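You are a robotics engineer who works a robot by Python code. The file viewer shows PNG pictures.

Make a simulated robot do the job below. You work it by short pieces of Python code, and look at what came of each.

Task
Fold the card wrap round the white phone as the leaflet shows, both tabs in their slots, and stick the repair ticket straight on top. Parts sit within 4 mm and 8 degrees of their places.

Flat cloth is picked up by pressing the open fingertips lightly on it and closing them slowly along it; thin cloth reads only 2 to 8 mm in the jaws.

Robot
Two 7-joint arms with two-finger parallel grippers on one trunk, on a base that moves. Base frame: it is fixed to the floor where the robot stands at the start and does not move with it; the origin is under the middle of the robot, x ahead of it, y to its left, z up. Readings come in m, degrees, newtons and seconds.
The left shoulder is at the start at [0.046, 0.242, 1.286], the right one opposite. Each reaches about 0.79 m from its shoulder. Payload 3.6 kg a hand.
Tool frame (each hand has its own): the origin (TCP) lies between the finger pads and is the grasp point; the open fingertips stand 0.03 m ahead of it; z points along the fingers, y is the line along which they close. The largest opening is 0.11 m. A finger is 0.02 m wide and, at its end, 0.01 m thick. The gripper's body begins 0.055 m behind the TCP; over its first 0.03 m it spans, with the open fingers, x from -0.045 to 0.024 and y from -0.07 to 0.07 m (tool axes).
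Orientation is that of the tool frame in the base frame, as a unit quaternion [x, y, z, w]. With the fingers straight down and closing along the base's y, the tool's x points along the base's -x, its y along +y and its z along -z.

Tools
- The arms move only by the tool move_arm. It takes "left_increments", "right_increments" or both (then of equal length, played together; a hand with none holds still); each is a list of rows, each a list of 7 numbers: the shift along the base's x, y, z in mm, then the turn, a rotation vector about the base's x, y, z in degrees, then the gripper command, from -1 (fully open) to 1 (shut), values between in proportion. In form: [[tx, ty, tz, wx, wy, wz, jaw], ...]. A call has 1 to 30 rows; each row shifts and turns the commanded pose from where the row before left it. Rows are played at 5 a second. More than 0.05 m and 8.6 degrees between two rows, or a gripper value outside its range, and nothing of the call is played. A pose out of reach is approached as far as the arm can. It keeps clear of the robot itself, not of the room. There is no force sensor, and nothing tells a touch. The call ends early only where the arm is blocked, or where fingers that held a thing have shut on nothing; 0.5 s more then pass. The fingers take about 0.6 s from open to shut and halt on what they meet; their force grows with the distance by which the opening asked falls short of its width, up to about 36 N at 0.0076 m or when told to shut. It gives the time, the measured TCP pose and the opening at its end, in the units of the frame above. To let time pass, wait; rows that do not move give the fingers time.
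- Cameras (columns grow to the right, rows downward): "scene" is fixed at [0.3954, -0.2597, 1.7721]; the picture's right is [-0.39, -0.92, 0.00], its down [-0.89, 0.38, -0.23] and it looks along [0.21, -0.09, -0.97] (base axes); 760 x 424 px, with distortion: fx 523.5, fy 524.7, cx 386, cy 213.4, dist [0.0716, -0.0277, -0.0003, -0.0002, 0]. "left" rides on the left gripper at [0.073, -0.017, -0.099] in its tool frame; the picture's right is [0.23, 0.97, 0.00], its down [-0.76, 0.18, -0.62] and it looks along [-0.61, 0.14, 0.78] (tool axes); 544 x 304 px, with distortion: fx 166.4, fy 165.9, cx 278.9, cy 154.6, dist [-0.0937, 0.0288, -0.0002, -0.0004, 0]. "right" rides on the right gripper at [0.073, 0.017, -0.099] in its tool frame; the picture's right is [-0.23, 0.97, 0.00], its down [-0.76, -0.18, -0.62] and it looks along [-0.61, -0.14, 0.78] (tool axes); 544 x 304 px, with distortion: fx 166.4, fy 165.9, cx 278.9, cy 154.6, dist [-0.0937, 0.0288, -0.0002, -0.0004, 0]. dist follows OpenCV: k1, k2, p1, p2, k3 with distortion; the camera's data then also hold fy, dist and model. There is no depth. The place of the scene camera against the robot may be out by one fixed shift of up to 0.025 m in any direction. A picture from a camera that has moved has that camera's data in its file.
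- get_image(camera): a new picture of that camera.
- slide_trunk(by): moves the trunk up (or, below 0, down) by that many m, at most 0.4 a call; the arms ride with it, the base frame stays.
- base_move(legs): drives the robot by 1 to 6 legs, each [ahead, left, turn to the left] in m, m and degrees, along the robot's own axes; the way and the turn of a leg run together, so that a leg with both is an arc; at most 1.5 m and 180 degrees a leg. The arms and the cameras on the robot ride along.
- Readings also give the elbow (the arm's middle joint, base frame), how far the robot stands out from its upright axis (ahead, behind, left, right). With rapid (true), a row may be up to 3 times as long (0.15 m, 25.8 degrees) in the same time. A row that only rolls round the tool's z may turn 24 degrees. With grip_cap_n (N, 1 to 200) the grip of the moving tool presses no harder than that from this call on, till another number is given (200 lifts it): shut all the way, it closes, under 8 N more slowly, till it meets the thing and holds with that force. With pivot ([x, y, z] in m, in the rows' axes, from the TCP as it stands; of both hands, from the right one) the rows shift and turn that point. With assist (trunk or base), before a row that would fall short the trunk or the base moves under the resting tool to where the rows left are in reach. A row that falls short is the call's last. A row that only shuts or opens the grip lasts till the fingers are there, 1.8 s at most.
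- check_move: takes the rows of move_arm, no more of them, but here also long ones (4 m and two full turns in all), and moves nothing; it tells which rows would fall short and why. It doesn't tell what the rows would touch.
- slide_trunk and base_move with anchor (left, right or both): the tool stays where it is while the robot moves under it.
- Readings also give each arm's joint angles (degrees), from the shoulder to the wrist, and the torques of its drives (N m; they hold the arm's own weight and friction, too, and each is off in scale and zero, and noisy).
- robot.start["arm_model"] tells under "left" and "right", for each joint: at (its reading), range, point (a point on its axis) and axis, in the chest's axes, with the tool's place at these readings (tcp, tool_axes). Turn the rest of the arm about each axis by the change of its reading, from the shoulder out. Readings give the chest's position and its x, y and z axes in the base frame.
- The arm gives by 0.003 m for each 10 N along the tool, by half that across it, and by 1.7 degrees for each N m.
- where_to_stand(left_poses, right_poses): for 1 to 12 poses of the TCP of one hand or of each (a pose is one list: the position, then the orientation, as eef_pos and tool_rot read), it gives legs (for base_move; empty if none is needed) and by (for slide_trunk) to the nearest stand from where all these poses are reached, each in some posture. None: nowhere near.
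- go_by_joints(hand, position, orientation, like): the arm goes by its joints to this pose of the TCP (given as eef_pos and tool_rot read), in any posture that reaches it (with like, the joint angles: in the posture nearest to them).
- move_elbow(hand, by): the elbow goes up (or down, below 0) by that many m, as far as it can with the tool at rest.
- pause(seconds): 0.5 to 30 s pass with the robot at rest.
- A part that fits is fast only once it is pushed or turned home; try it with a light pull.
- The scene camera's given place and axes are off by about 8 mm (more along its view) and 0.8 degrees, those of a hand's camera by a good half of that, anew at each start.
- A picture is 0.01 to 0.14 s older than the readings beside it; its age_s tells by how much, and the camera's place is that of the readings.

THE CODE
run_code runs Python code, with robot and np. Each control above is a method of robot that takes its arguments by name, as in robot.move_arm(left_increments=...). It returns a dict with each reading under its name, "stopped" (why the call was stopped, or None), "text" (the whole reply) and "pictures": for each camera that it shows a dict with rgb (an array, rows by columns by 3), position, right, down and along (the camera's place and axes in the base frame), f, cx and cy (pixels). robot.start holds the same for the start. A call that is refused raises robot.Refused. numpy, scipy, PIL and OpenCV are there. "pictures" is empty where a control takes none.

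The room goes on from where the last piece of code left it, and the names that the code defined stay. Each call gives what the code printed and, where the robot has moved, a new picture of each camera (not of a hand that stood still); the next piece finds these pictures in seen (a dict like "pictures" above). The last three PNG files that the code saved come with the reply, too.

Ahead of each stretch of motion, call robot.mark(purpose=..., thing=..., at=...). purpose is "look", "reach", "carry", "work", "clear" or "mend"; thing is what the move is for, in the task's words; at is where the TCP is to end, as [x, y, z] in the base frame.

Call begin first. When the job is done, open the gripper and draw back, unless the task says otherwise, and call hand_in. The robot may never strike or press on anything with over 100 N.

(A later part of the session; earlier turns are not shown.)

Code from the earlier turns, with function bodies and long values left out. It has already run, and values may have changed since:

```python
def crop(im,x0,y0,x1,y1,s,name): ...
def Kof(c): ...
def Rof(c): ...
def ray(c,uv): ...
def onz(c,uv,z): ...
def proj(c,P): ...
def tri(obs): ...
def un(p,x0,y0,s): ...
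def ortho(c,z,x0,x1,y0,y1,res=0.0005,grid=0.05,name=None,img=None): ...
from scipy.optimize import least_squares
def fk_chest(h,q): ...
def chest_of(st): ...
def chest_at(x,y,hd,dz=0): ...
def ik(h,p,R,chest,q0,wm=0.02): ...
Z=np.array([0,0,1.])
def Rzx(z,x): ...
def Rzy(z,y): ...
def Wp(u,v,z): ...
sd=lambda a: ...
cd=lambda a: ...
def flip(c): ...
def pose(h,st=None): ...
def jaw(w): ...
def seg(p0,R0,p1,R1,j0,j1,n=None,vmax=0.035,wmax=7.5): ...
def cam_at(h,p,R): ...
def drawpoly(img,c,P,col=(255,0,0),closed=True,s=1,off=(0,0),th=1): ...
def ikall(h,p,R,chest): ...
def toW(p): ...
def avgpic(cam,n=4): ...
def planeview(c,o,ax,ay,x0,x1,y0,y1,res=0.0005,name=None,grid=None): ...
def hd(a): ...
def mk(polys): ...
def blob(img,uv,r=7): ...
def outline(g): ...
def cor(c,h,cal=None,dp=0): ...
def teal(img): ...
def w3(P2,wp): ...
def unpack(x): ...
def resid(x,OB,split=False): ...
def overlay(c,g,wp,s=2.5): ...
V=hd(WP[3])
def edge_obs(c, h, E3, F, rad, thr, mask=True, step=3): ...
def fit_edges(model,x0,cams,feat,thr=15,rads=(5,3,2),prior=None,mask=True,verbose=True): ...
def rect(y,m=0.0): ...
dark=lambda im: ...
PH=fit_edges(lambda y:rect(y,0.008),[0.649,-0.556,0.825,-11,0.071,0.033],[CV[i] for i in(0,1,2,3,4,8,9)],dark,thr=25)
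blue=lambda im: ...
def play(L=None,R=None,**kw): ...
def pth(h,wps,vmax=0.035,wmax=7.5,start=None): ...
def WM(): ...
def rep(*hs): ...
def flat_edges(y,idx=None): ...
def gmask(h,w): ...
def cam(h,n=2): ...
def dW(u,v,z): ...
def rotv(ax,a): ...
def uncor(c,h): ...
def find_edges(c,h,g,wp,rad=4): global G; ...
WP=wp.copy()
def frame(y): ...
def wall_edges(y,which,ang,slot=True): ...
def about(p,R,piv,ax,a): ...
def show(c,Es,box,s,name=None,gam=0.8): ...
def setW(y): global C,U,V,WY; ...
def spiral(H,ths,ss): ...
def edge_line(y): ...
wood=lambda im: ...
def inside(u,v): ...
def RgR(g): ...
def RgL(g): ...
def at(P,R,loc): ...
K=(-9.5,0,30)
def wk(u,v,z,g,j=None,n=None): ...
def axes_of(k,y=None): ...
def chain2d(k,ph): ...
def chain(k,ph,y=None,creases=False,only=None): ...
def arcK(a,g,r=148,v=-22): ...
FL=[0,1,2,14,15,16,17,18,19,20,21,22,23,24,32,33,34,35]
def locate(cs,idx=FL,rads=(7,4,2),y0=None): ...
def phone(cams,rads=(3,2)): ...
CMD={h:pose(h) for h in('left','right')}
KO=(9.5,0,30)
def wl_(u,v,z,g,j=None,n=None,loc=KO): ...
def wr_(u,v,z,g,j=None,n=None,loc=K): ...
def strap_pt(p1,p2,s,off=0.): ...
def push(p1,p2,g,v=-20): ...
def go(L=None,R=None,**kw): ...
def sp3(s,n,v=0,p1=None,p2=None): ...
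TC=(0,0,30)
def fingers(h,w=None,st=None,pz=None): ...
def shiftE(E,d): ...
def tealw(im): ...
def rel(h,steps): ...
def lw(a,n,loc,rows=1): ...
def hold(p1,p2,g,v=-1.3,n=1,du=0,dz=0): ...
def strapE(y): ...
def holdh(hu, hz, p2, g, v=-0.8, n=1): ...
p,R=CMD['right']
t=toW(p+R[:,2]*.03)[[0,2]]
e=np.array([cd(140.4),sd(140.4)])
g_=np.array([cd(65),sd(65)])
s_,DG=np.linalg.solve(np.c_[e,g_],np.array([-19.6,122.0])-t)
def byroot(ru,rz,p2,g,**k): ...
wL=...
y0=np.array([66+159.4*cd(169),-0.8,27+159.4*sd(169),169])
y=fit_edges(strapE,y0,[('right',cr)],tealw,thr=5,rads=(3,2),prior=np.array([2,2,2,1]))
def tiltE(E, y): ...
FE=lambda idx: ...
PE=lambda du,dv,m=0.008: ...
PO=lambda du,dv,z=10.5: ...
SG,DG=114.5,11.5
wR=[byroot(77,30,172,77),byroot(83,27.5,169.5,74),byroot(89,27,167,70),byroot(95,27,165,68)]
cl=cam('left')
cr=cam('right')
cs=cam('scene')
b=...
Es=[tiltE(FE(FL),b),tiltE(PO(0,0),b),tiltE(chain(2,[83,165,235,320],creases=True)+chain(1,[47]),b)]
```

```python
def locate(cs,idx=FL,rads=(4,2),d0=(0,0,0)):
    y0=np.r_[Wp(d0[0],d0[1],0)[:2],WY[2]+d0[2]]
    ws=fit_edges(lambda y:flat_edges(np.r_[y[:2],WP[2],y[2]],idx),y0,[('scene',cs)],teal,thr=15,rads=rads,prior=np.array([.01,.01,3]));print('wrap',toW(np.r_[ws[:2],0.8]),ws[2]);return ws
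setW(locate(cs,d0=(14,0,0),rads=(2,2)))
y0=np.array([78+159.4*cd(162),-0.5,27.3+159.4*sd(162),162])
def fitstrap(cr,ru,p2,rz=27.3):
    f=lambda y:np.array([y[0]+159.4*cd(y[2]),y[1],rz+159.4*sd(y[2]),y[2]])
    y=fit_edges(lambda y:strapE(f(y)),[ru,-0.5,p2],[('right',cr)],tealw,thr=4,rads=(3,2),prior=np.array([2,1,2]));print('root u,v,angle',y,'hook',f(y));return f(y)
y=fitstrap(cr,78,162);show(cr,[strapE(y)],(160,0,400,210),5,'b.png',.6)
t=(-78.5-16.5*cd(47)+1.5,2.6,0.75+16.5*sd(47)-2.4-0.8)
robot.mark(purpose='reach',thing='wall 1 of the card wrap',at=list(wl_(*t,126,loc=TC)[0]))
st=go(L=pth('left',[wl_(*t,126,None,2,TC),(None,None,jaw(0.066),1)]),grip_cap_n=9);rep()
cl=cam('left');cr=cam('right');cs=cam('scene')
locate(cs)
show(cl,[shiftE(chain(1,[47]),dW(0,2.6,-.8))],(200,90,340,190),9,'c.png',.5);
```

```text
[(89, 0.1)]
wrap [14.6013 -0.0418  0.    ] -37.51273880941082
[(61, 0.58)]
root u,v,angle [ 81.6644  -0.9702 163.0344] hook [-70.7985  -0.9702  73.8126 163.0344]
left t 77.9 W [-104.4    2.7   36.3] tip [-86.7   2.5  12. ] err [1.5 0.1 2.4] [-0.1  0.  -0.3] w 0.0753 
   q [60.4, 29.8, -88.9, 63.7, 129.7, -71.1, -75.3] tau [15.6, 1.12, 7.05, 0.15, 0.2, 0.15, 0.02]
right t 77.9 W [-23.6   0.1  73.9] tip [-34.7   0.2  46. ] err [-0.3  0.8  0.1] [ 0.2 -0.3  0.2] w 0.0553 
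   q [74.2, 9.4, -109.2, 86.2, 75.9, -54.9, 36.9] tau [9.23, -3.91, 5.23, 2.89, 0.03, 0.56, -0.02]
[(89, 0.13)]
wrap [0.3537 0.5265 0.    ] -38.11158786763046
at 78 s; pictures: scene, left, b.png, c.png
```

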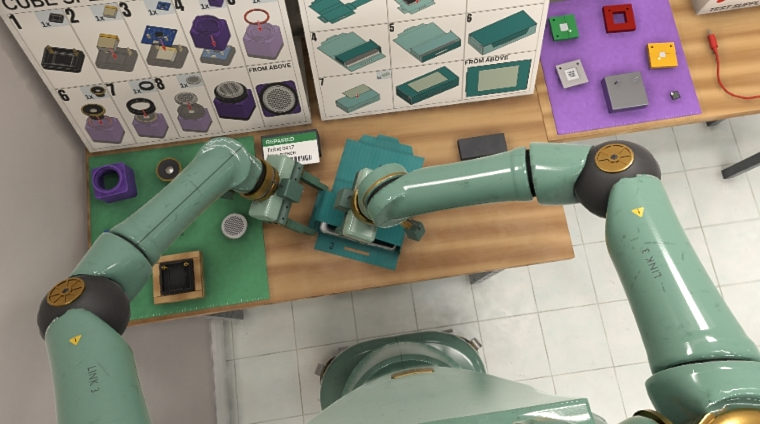

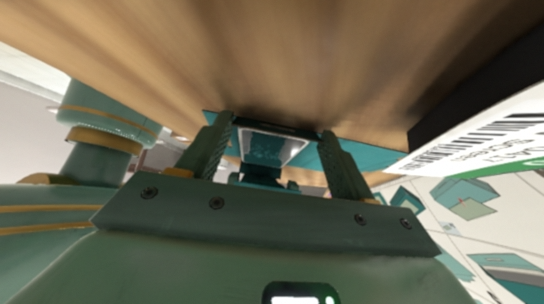

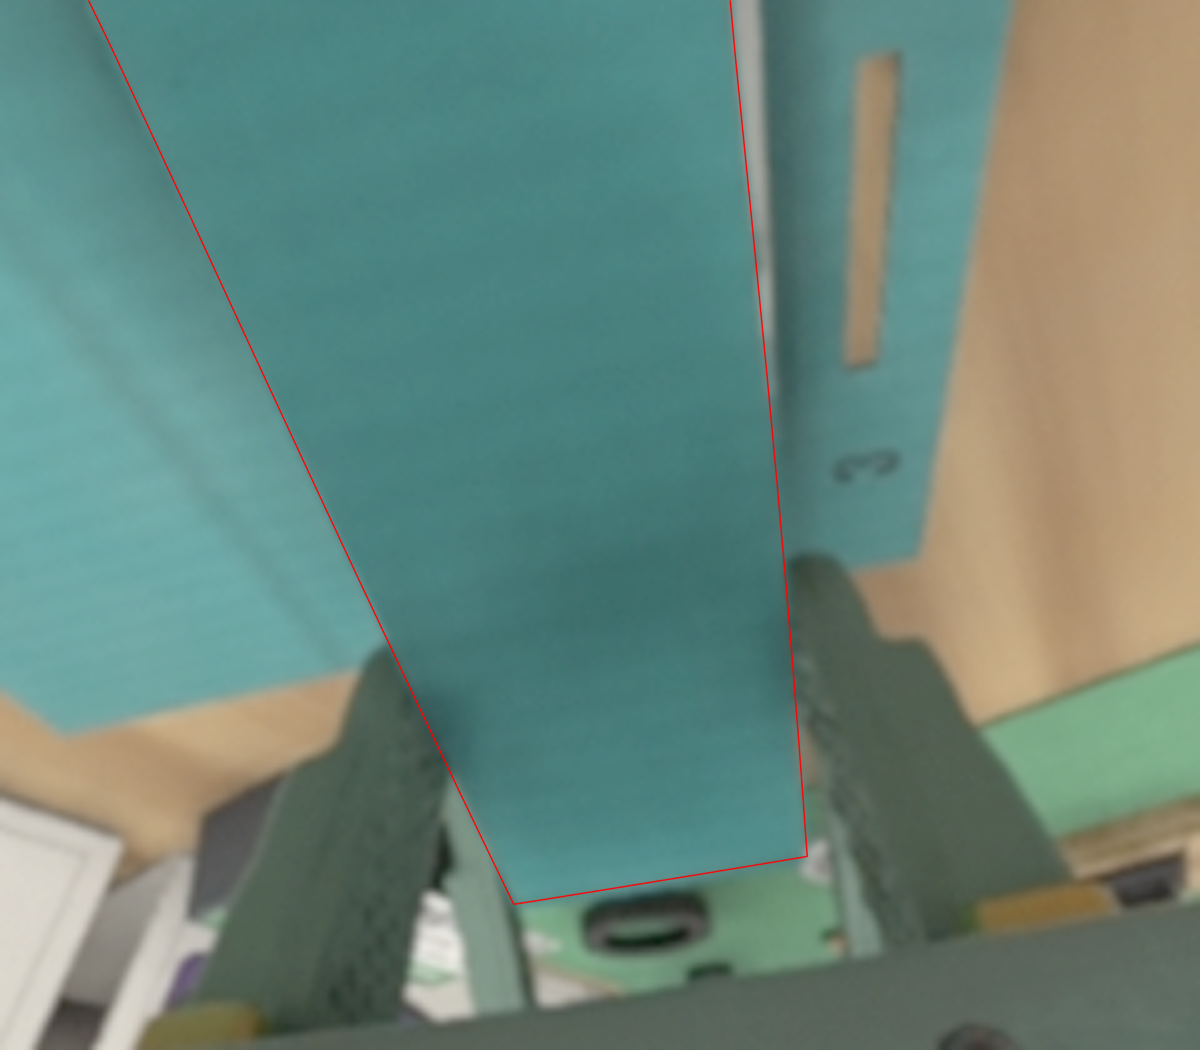

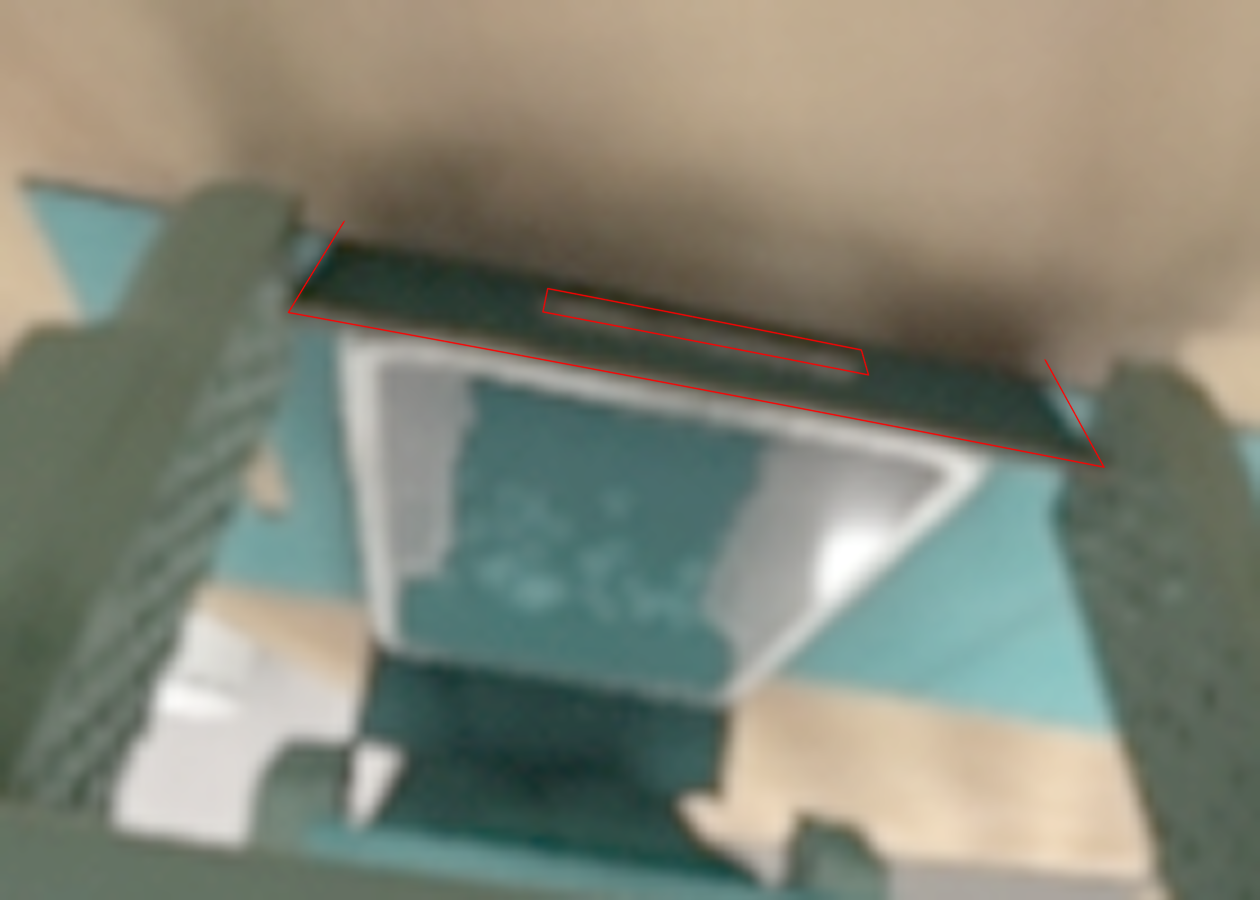

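```python
sp=spiral(21,[47,55,65,76,87,97,105],[0,0.2,0.5,0.8,1,1.2,1.3]);print(np.round(sp,1))
p0=CMD['left'][0]
robot.mark(purpose='work',thing='wall 1 and strap 2 of the card wrap',at=list(p0+dW(sp[-1][0],-1,sp[-1][1])))
wL=[(p0+dW(a,-1,b),None,None,1) for a,b in sp]
st=play(L=pth('left',wL[:1]),grip_cap_n=4)
st=go(L=pth('left',wL[1:]),R=rel('right',[(-8,0,-3,3),(-2,0,-3,2)]));rep()
cl=cam('left');cr=cam('right');cs=cam('scene')
b=fit_edges(lambda y:tiltE(FE([0,1,2,17,18,19,20,21,22,23,24,32,33,34,35]),y),[4,0,0,1],[('scene',cs),('right',cr)],teal,thr=15,rads=(5,3,2),prior=np.array([5,5,2,5]));print(b)
y=fitstrap(cr,72,166)
Es=[tiltE(FE(FL),b),tiltE(PO(0,0),b),tiltE(chain(1,[90]),b)+strapE(y)]
show(cs,Es,(290,170,440,275),9,'a.png',.6);show(cr,Es,(160,0,400,210),5,'b.png',.6);show(cl,[shiftE(Es[2],dW(0,2.5,0))],(200,90,340,190),9,'c.png',.5);
```

```text
[[ 2.4  1.7]
 [ 5.7  3.3]
 [ 9.6  4.3]
 [13.6  4.7]
 [17.3  4.4]
 [20.1  3.7]]
left t 80.1 W [-86.7   1.2  41.4] tip [-69.1   1.1  17.1] err [-1.  -0.4  3.8] [-0.5  0.1  0.2] w 0.0756 
   q [60.7, 29.7, -89.6, 67.5, 127.4, -69.0, -71.4] tau [14.62, -0.53, 7.09, 0.43, 0.45, 0.41, 0.0]
right t 80.1 W [-32.2  -0.5  66.7] tip [-43.1  -0.5  38.8] err [ 1.1  0.2 -1.1] [ 0.2 -0.6  0.4] w 0.0553 
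   q [73.4, 7.4, -109.0, 82.9, 77.0, -54.7, 35.1] tau [9.36, -6.09, 5.84, 3.09, 0.01, 1.31, -0.04]
[(79, 0.33), (168, 0.46)]
[ 9.9668  0.8713 -0.3366  2.2423]
[(69, 0.36)]
root u,v,angle [ 70.259   -0.535  166.3224] hook [-84.6206  -0.535   64.9916 166.3224]
at 80 s; pictures: scene, right, left, a.png, b.png, c.png
```

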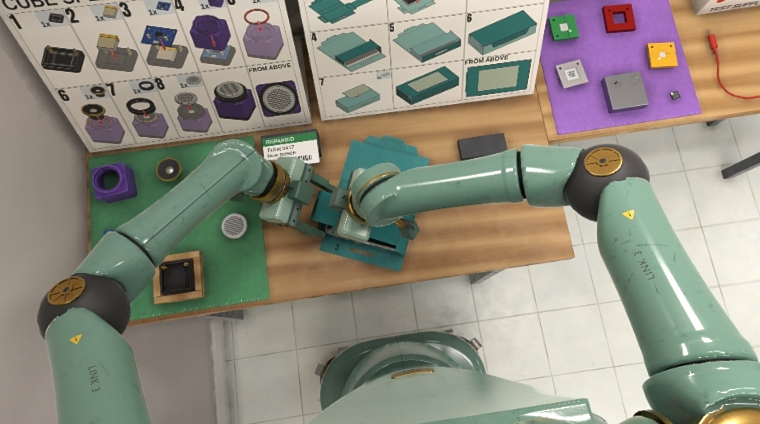

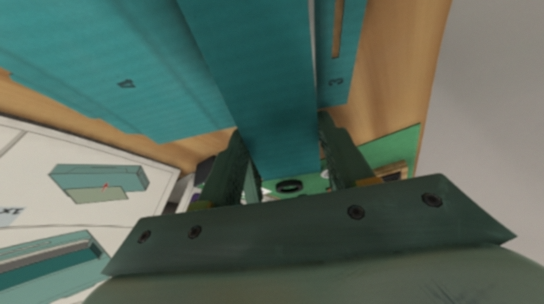

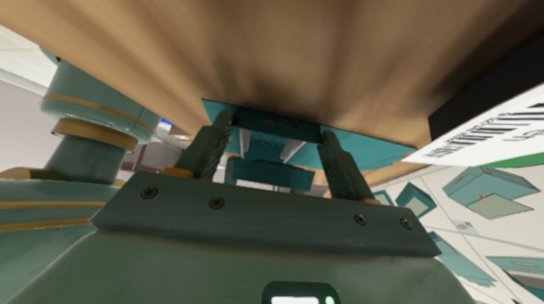

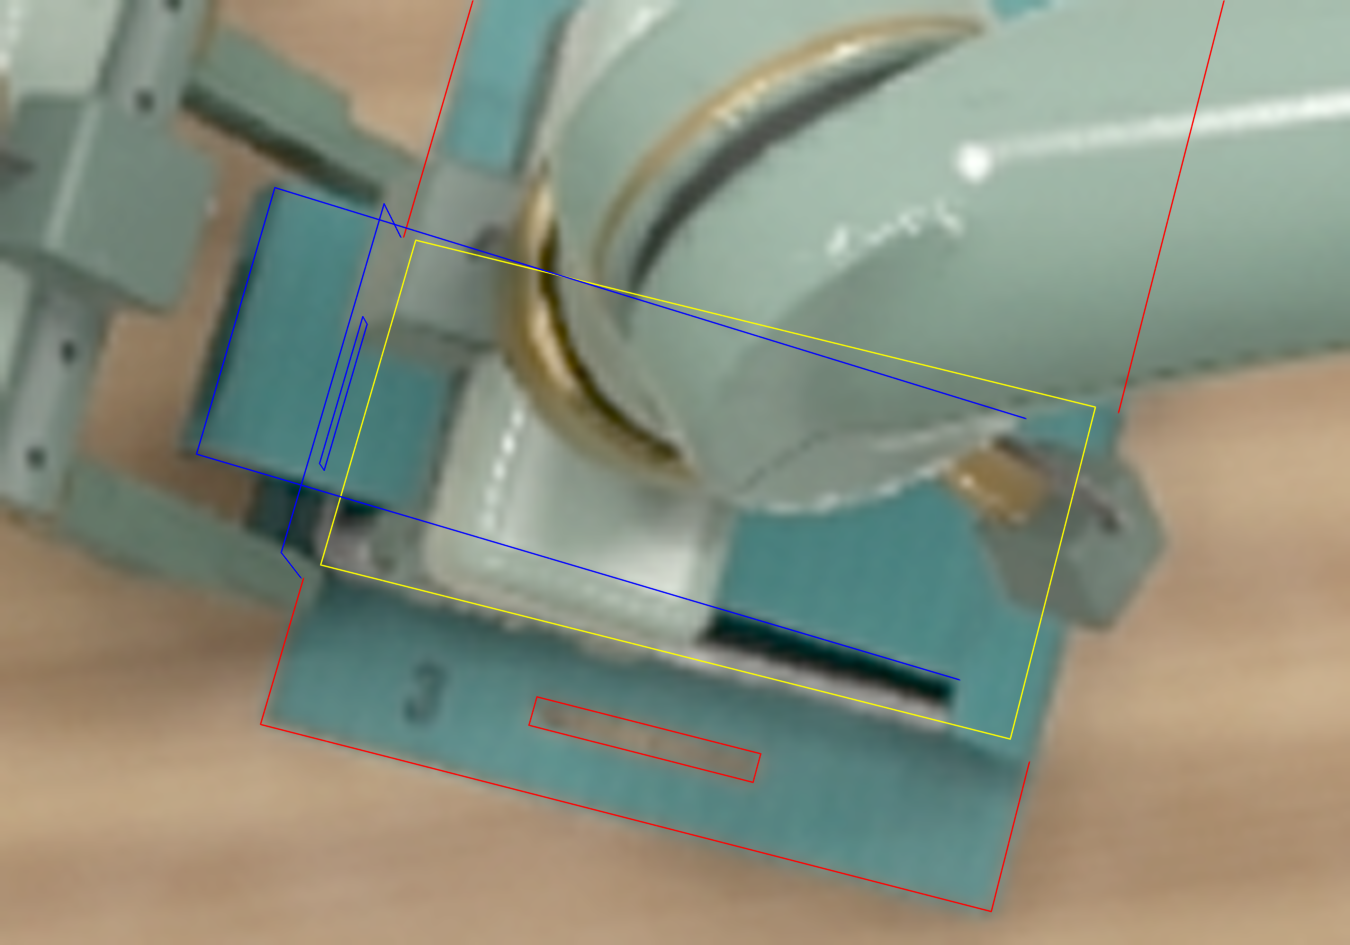

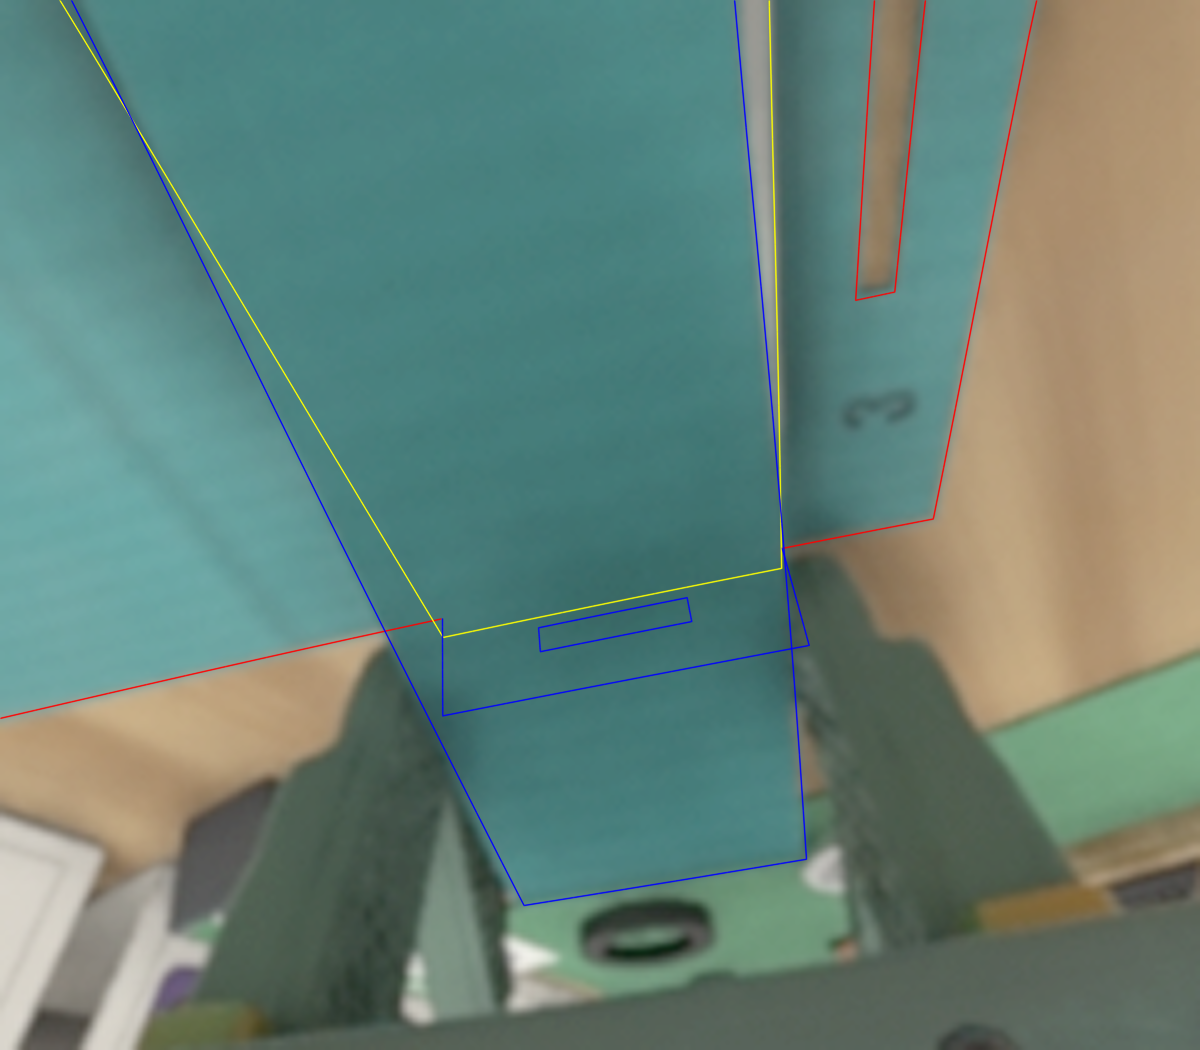

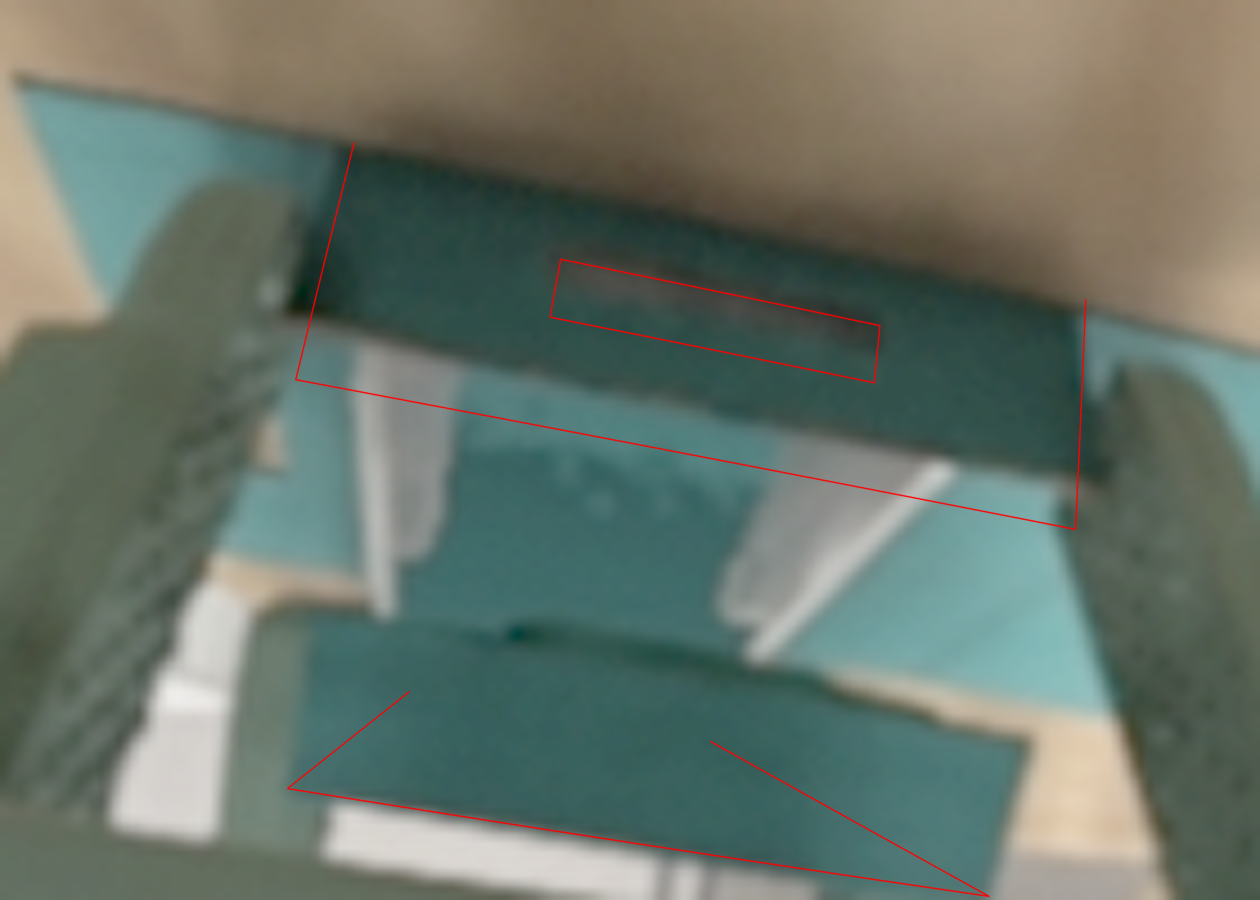

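```python
def seg_from(c,a,b,hw,axis=None):
    # segment of known half width along axis seen at pixels a,b -> centre in W
    ax=V if axis is None else axis
    f=lambda y:(proj(c,[Wp(*y)-ax*hw/1000,Wp(*y)+ax*hw/1000])-np.array([a,b])).ravel()
    y0=toW(c['position']+ray(c,(np.array(a)+b)/2)[0]*0.14)
    s=least_squares(f,y0);return np.round(s.x,1),np.round(s.fun,1)
o=lambda p:un(p,200,90,9)
print('flap end',seg_from(cl,o((312,612)),o((1032,738)),27.9))
print('hook',seg_from(cl,o((297,795)),o((993,895)),27.9))
print('wall top',seg_from(cl,o((283,318)),o((1112,485)),37.8))
print('wall foot',seg_from(cl,o((338,145)),o((1083,308)),37.8))
print('cam',toW(cl['position']))
def onplane(c,uv,n,p):
    d=ray(c,uv)[0];return np.round(toW(c['position']+d*((p-c['position'])@n)/(d@n)),1)
print('foot on table',onplane(cl,o((700,222)),Z,Wp(0,0,0)))
print('hook tri',toW(tri([(cl,o((297,795))),(cr,un((806,858),160,0,5)),(cs,un((197,455),290,170,9))])[0]),toW(tri([(cl,o((993,895))),(cr,un((512,905),160,0,5)),(cs,un((272,187),290,170,9))])[0]))
print('flap tri',toW(tri([(cl,o((312,612))),(cs,un((178,452),290,170,9))])[0]))
print('wall tri',onplane(cs,un((250,500),290,170,9),Z,Wp(0,0,25)))
```

```text
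flap end (array([-91.1,   2. ,  52.9]), array([-0. ,  0.2,  0. , -0.2]))
hook (array([-83.2,   2.7,  65. ]), array([ 0.1, -0.4, -0.1,  0.4]))
wall top (array([-79.1,   2.8,  25.2]), array([-0.1,  0.3,  0.1, -0.3]))
wall foot (array([-70.6,   2.3,   2.8]), array([-0.1,  0.3,  0.1, -0.4]))
cam [-200.8145  -12.5127   77.7306]
foot on table [-65.8   0.5   0. ]
hook tri [-84.0049 -27.3122  65.1439] [-85.2528  28.9825  64.5171]
flap tri [-90.5399 -26.3363  52.5122]
wall tri [-79.1 -27.8  25. ]
at 80 s; pictures: none, as the robot has not moved
```

```python
p0,R0=CMD['right'];piv=Wp(-42.4,0,54.8);w=[]
for (ru,p2) in((76,166),(83,164),(90,160),(96,155),(99,150),(99.5,147)):
    q=np.array([ru+116*cd(p2),26.8+116*sd(p2)]);pp,RR=about(p0,R0,piv,V,166.3-p2)
    w.append((pp+dW(q[0]+42.4,0,q[1]-54.8),RR,None,1))
robot.mark(purpose='mend',thing='strap 2 of the card wrap',at=list(w[-1][0]))
st=go(R=pth('right',w+[(None,None,jaw(0.068),1)]),grip_cap_n=22);rep()
cl=cam('left');cr=cam('right');cs=cam('scene')
ws=locate(cs,d0=(13,0,0),rads=(4,3,2));setW(ws)
y=fitstrap(cr,86,147,26.3)
Es=[FE(FL),PO(0,0),chain(1,[55])+strapE(y)]
show(cs,Es,(290,170,440,275),9,'a.png',.6);show(cr,Es,(160,0,400,210),5,'b.png',.6);show(cl,[shiftE(Es[2]+Es[1],dW(0,2.5,0))],(200,90,340,190),9,'c.png',.5);
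```

```text
left t 81.9 W [-86.1   2.1  39.2] tip [-68.5   2.   14.9] err [-0.4  0.5  1.6] [-0.2  0.   0.1] w 0.0756 
   q [60.7, 29.6, -89.5, 67.4, 127.4, -68.9, -71.6] tau [14.15, 1.48, 5.72, 1.19, 0.06, -0.11, 0.01]
right t 81.9 W [ 16.2  -2.1 100.8] tip [-3.5 -2.1 78.1] err [ 1.  -1.4  1.6] [ 0.1 -0.4  0.2] w 0.0679 
   q [66.1, 27.2, -102.7, 103.5, 48.5, -40.5, 40.5] tau [8.73, 0.09, 5.15, 3.12, -0.32, 0.52, 0.04]
[(92, 0.12)]
wrap [11.6936  0.1128  0.    ] -38.90218622232027
[(91, 0.61)]
root u,v,angle [ 85.1237  -1.4874 146.6396] hook [-48.0116  -1.4874 113.9547 146.6396]
at 82 s; pictures: scene, right, a.png, b.png, c.png
```

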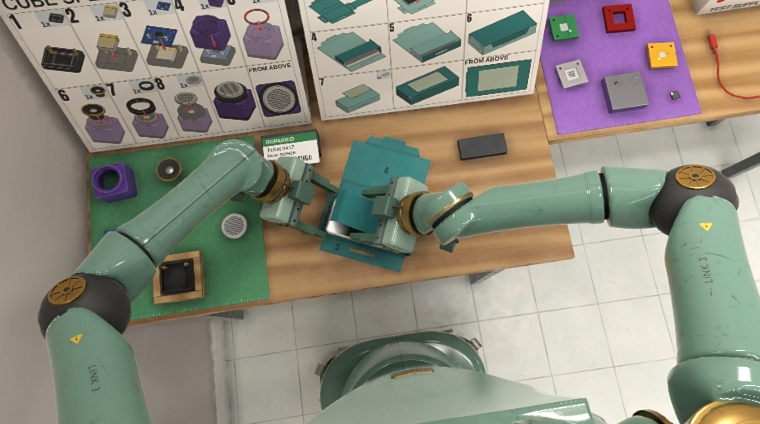

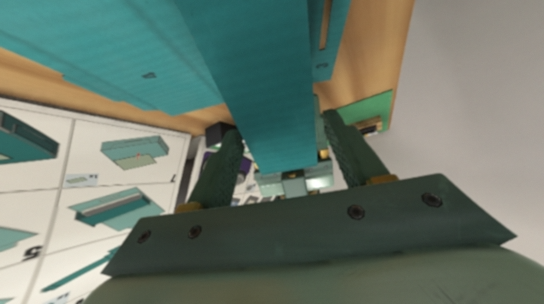

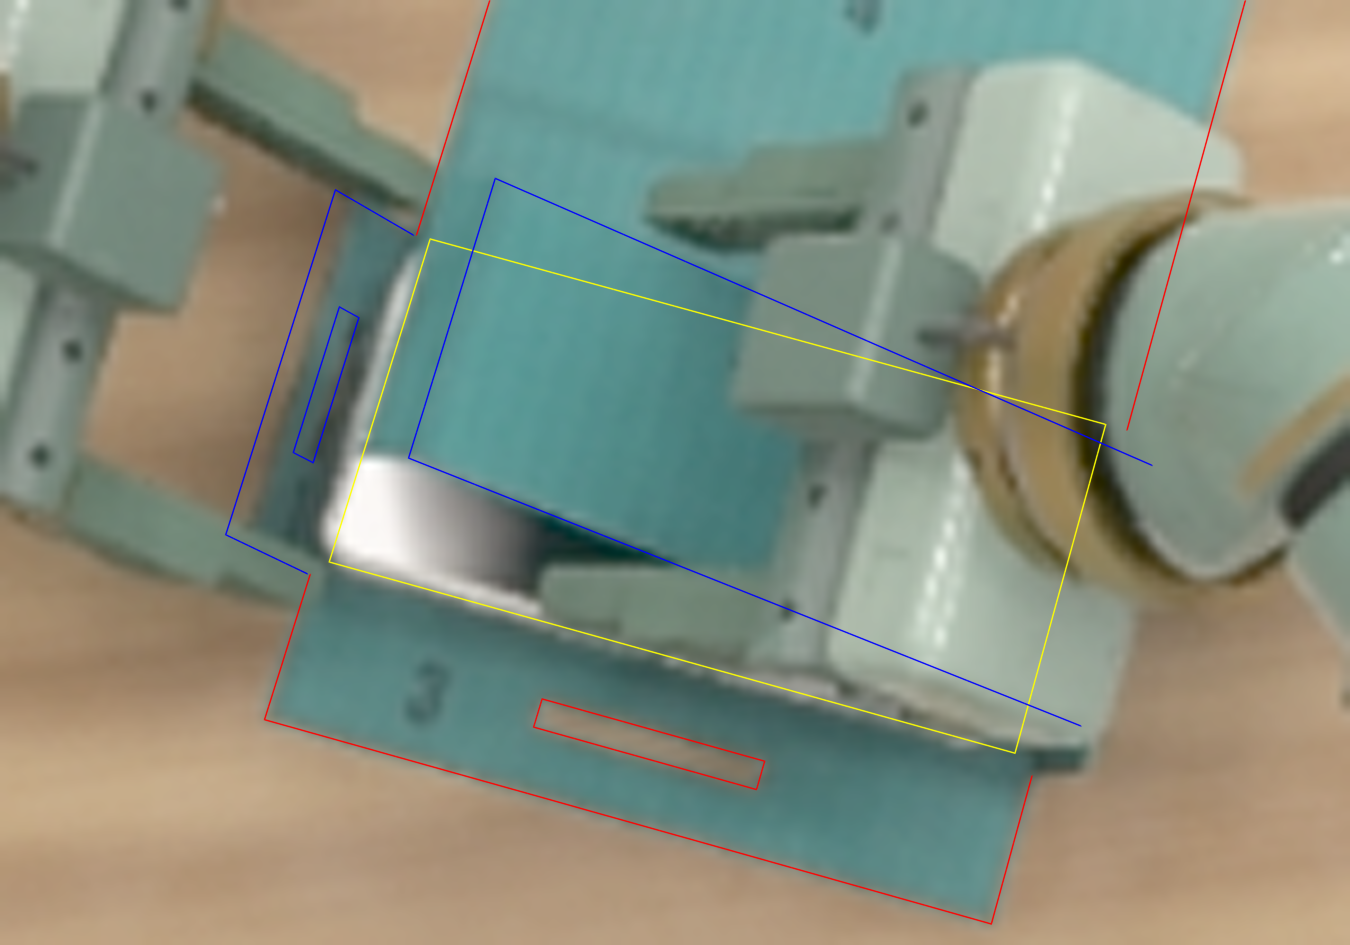

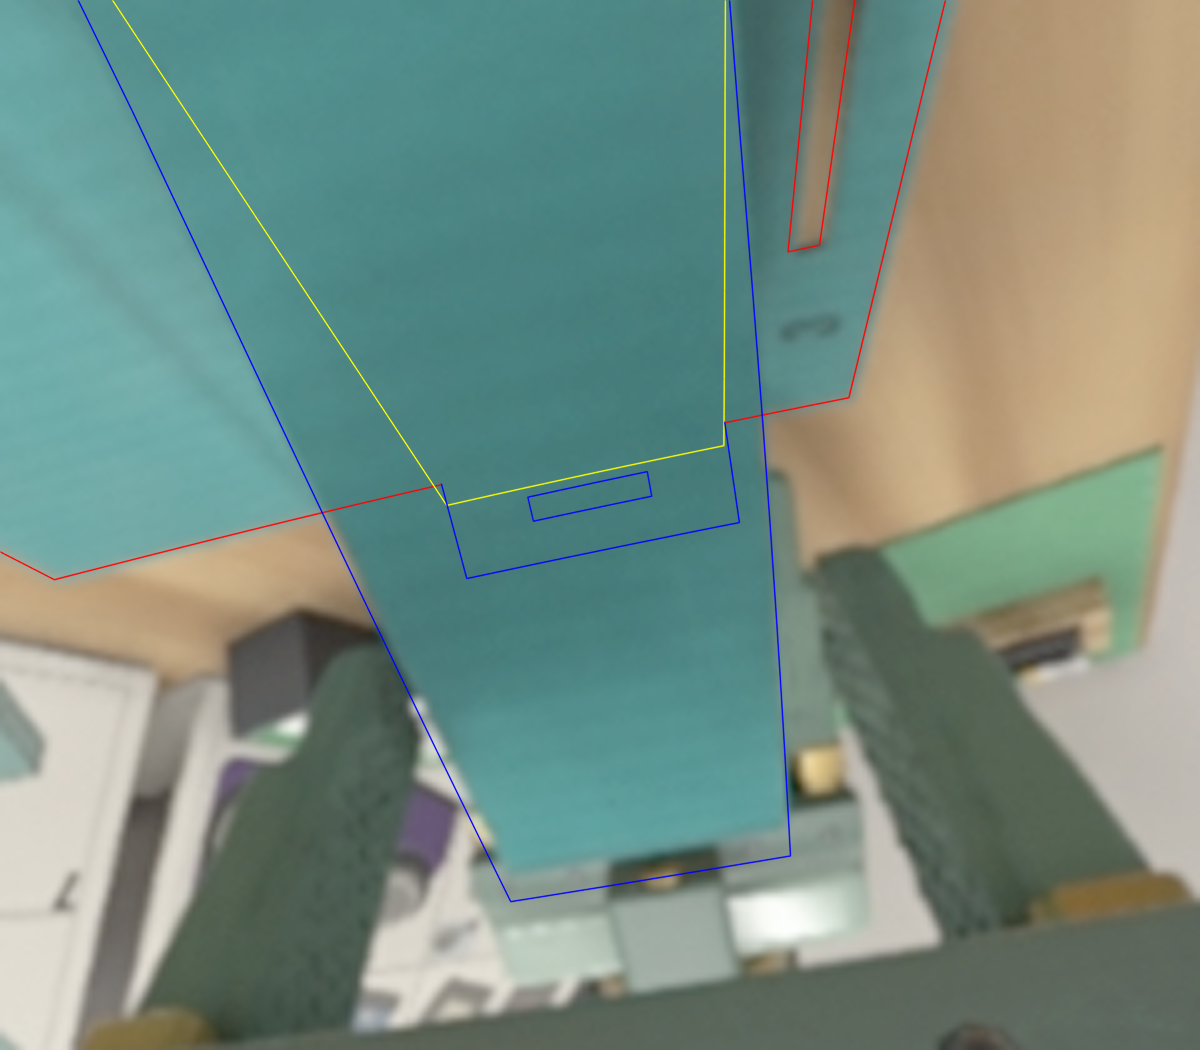

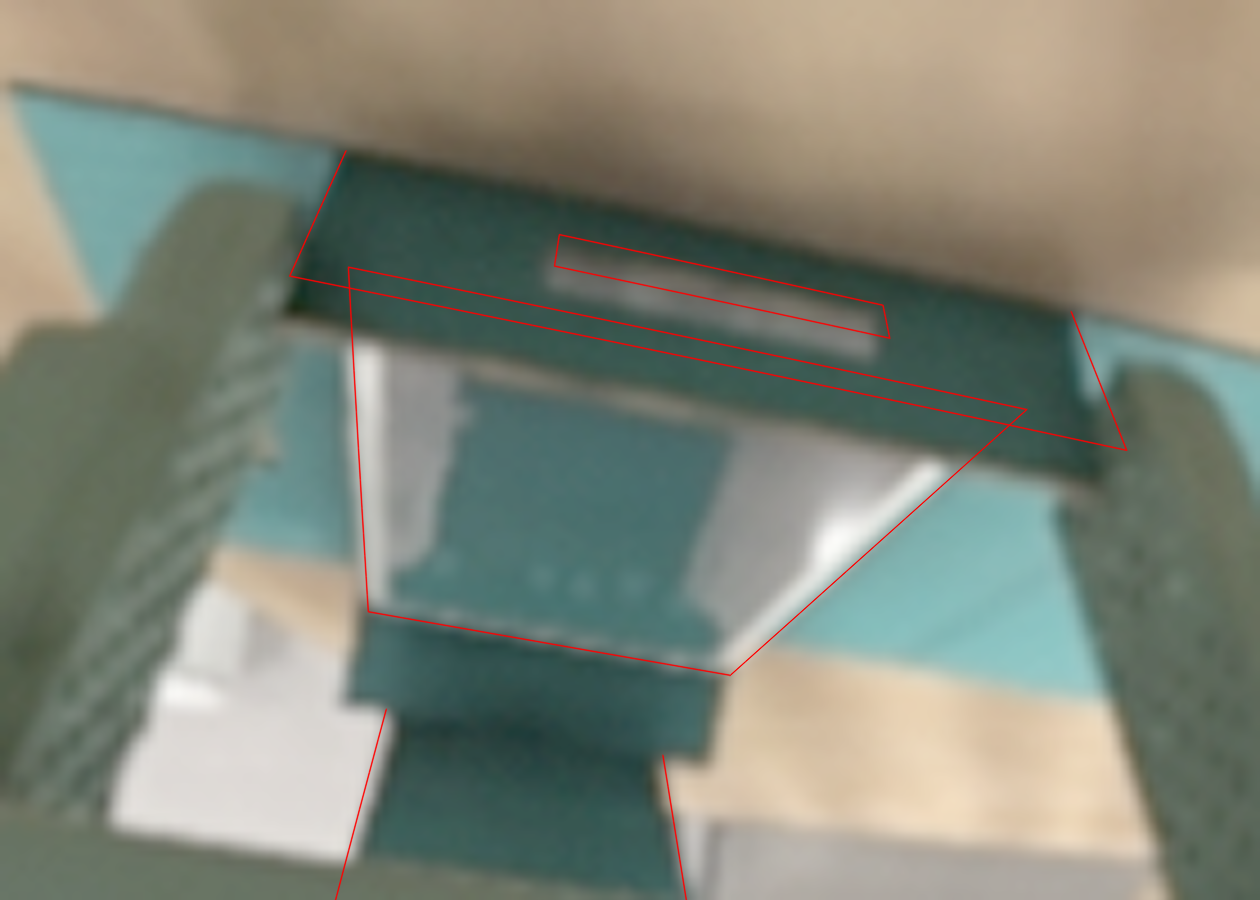

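```python
robot.mark(purpose='mend',thing='white phone and wall 1 of the card wrap',at=list(wr_(62,-0.5,1.4,48,loc=KO)[0]))
st=go(R=pth('right',[wr_(20,-1,58,48,jaw(0.092),2,KO),wr_(62,-0.5,8,48,None,3,KO),wr_(62,-0.5,-2.5,48,None,2,KO)]));rep('right')
sp=spiral(25,[62,72,84,96,107,116,122],[0,0.2,0.4,0.6,0.8,0.9,1.0]);p0=CMD['left'][0]
st=go(L=pth('left',[(p0+dW(a,0,b),None,None,1) for a,b in sp]+[(None,None,None,3)]),grip_cap_n=7);rep()
cl=cam('left');cr=cam('right');cs=cam('scene')
ws=locate(cs)
Es=[FE(FL),PO(0,0),chain(1,[121])]
show(cs,Es,(290,170,440,275),9,'a.png',.6);show(cr,Es,(160,0,400,210),5,'b.png',.6);show(cl,[shiftE(Es[2]+Es[1],dW(0,2.5,0))],(200,70,340,190),9,'c.png',.5);
```

```text
right t 83.7 W [75.7 -0.8 30.8] tip [55.7 -1.   8.4] err [ 0.7 -0.3  4.6] [-0.1 -0.2  0.5] w 0.092 
   q [55.4, 36.0, -103.2, 101.6, 34.8, -29.3, 36.5] tau [5.62, 2.38, 2.91, 1.58, -0.06, -0.21, -0.02]
left t 85.6 W [-73.   -2.   38.8] tip [-55.6  -1.5  14.4] err [-0.6 -1.1  3. ] [0.1 0.3 0.2] w 0.0754 
   q [60.3, 28.6, -90.3, 70.4, 123.7, -65.7, -68.4] tau [12.97, -1.62, 6.42, 2.27, 0.84, -0.25, 0.06]
right t 85.6 W [75.8 -0.9 30.7] tip [55.7 -1.1  8.4] err [ 0.8 -0.4  4.5] [-0.1  0.1  0.5] w 0.092 
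   q [55.0, 36.2, -102.8, 101.6, 34.3, -29.0, 36.5] tau [5.67, 1.65, 2.56, 1.76, -0.05, -0.25, 0.13]
[(93, 0.12)]
wrap [-0.0564 -0.4169  0.    ] -38.76566630856508
at 86 s; pictures: scene, right, left, a.png, b.png, c.png
```

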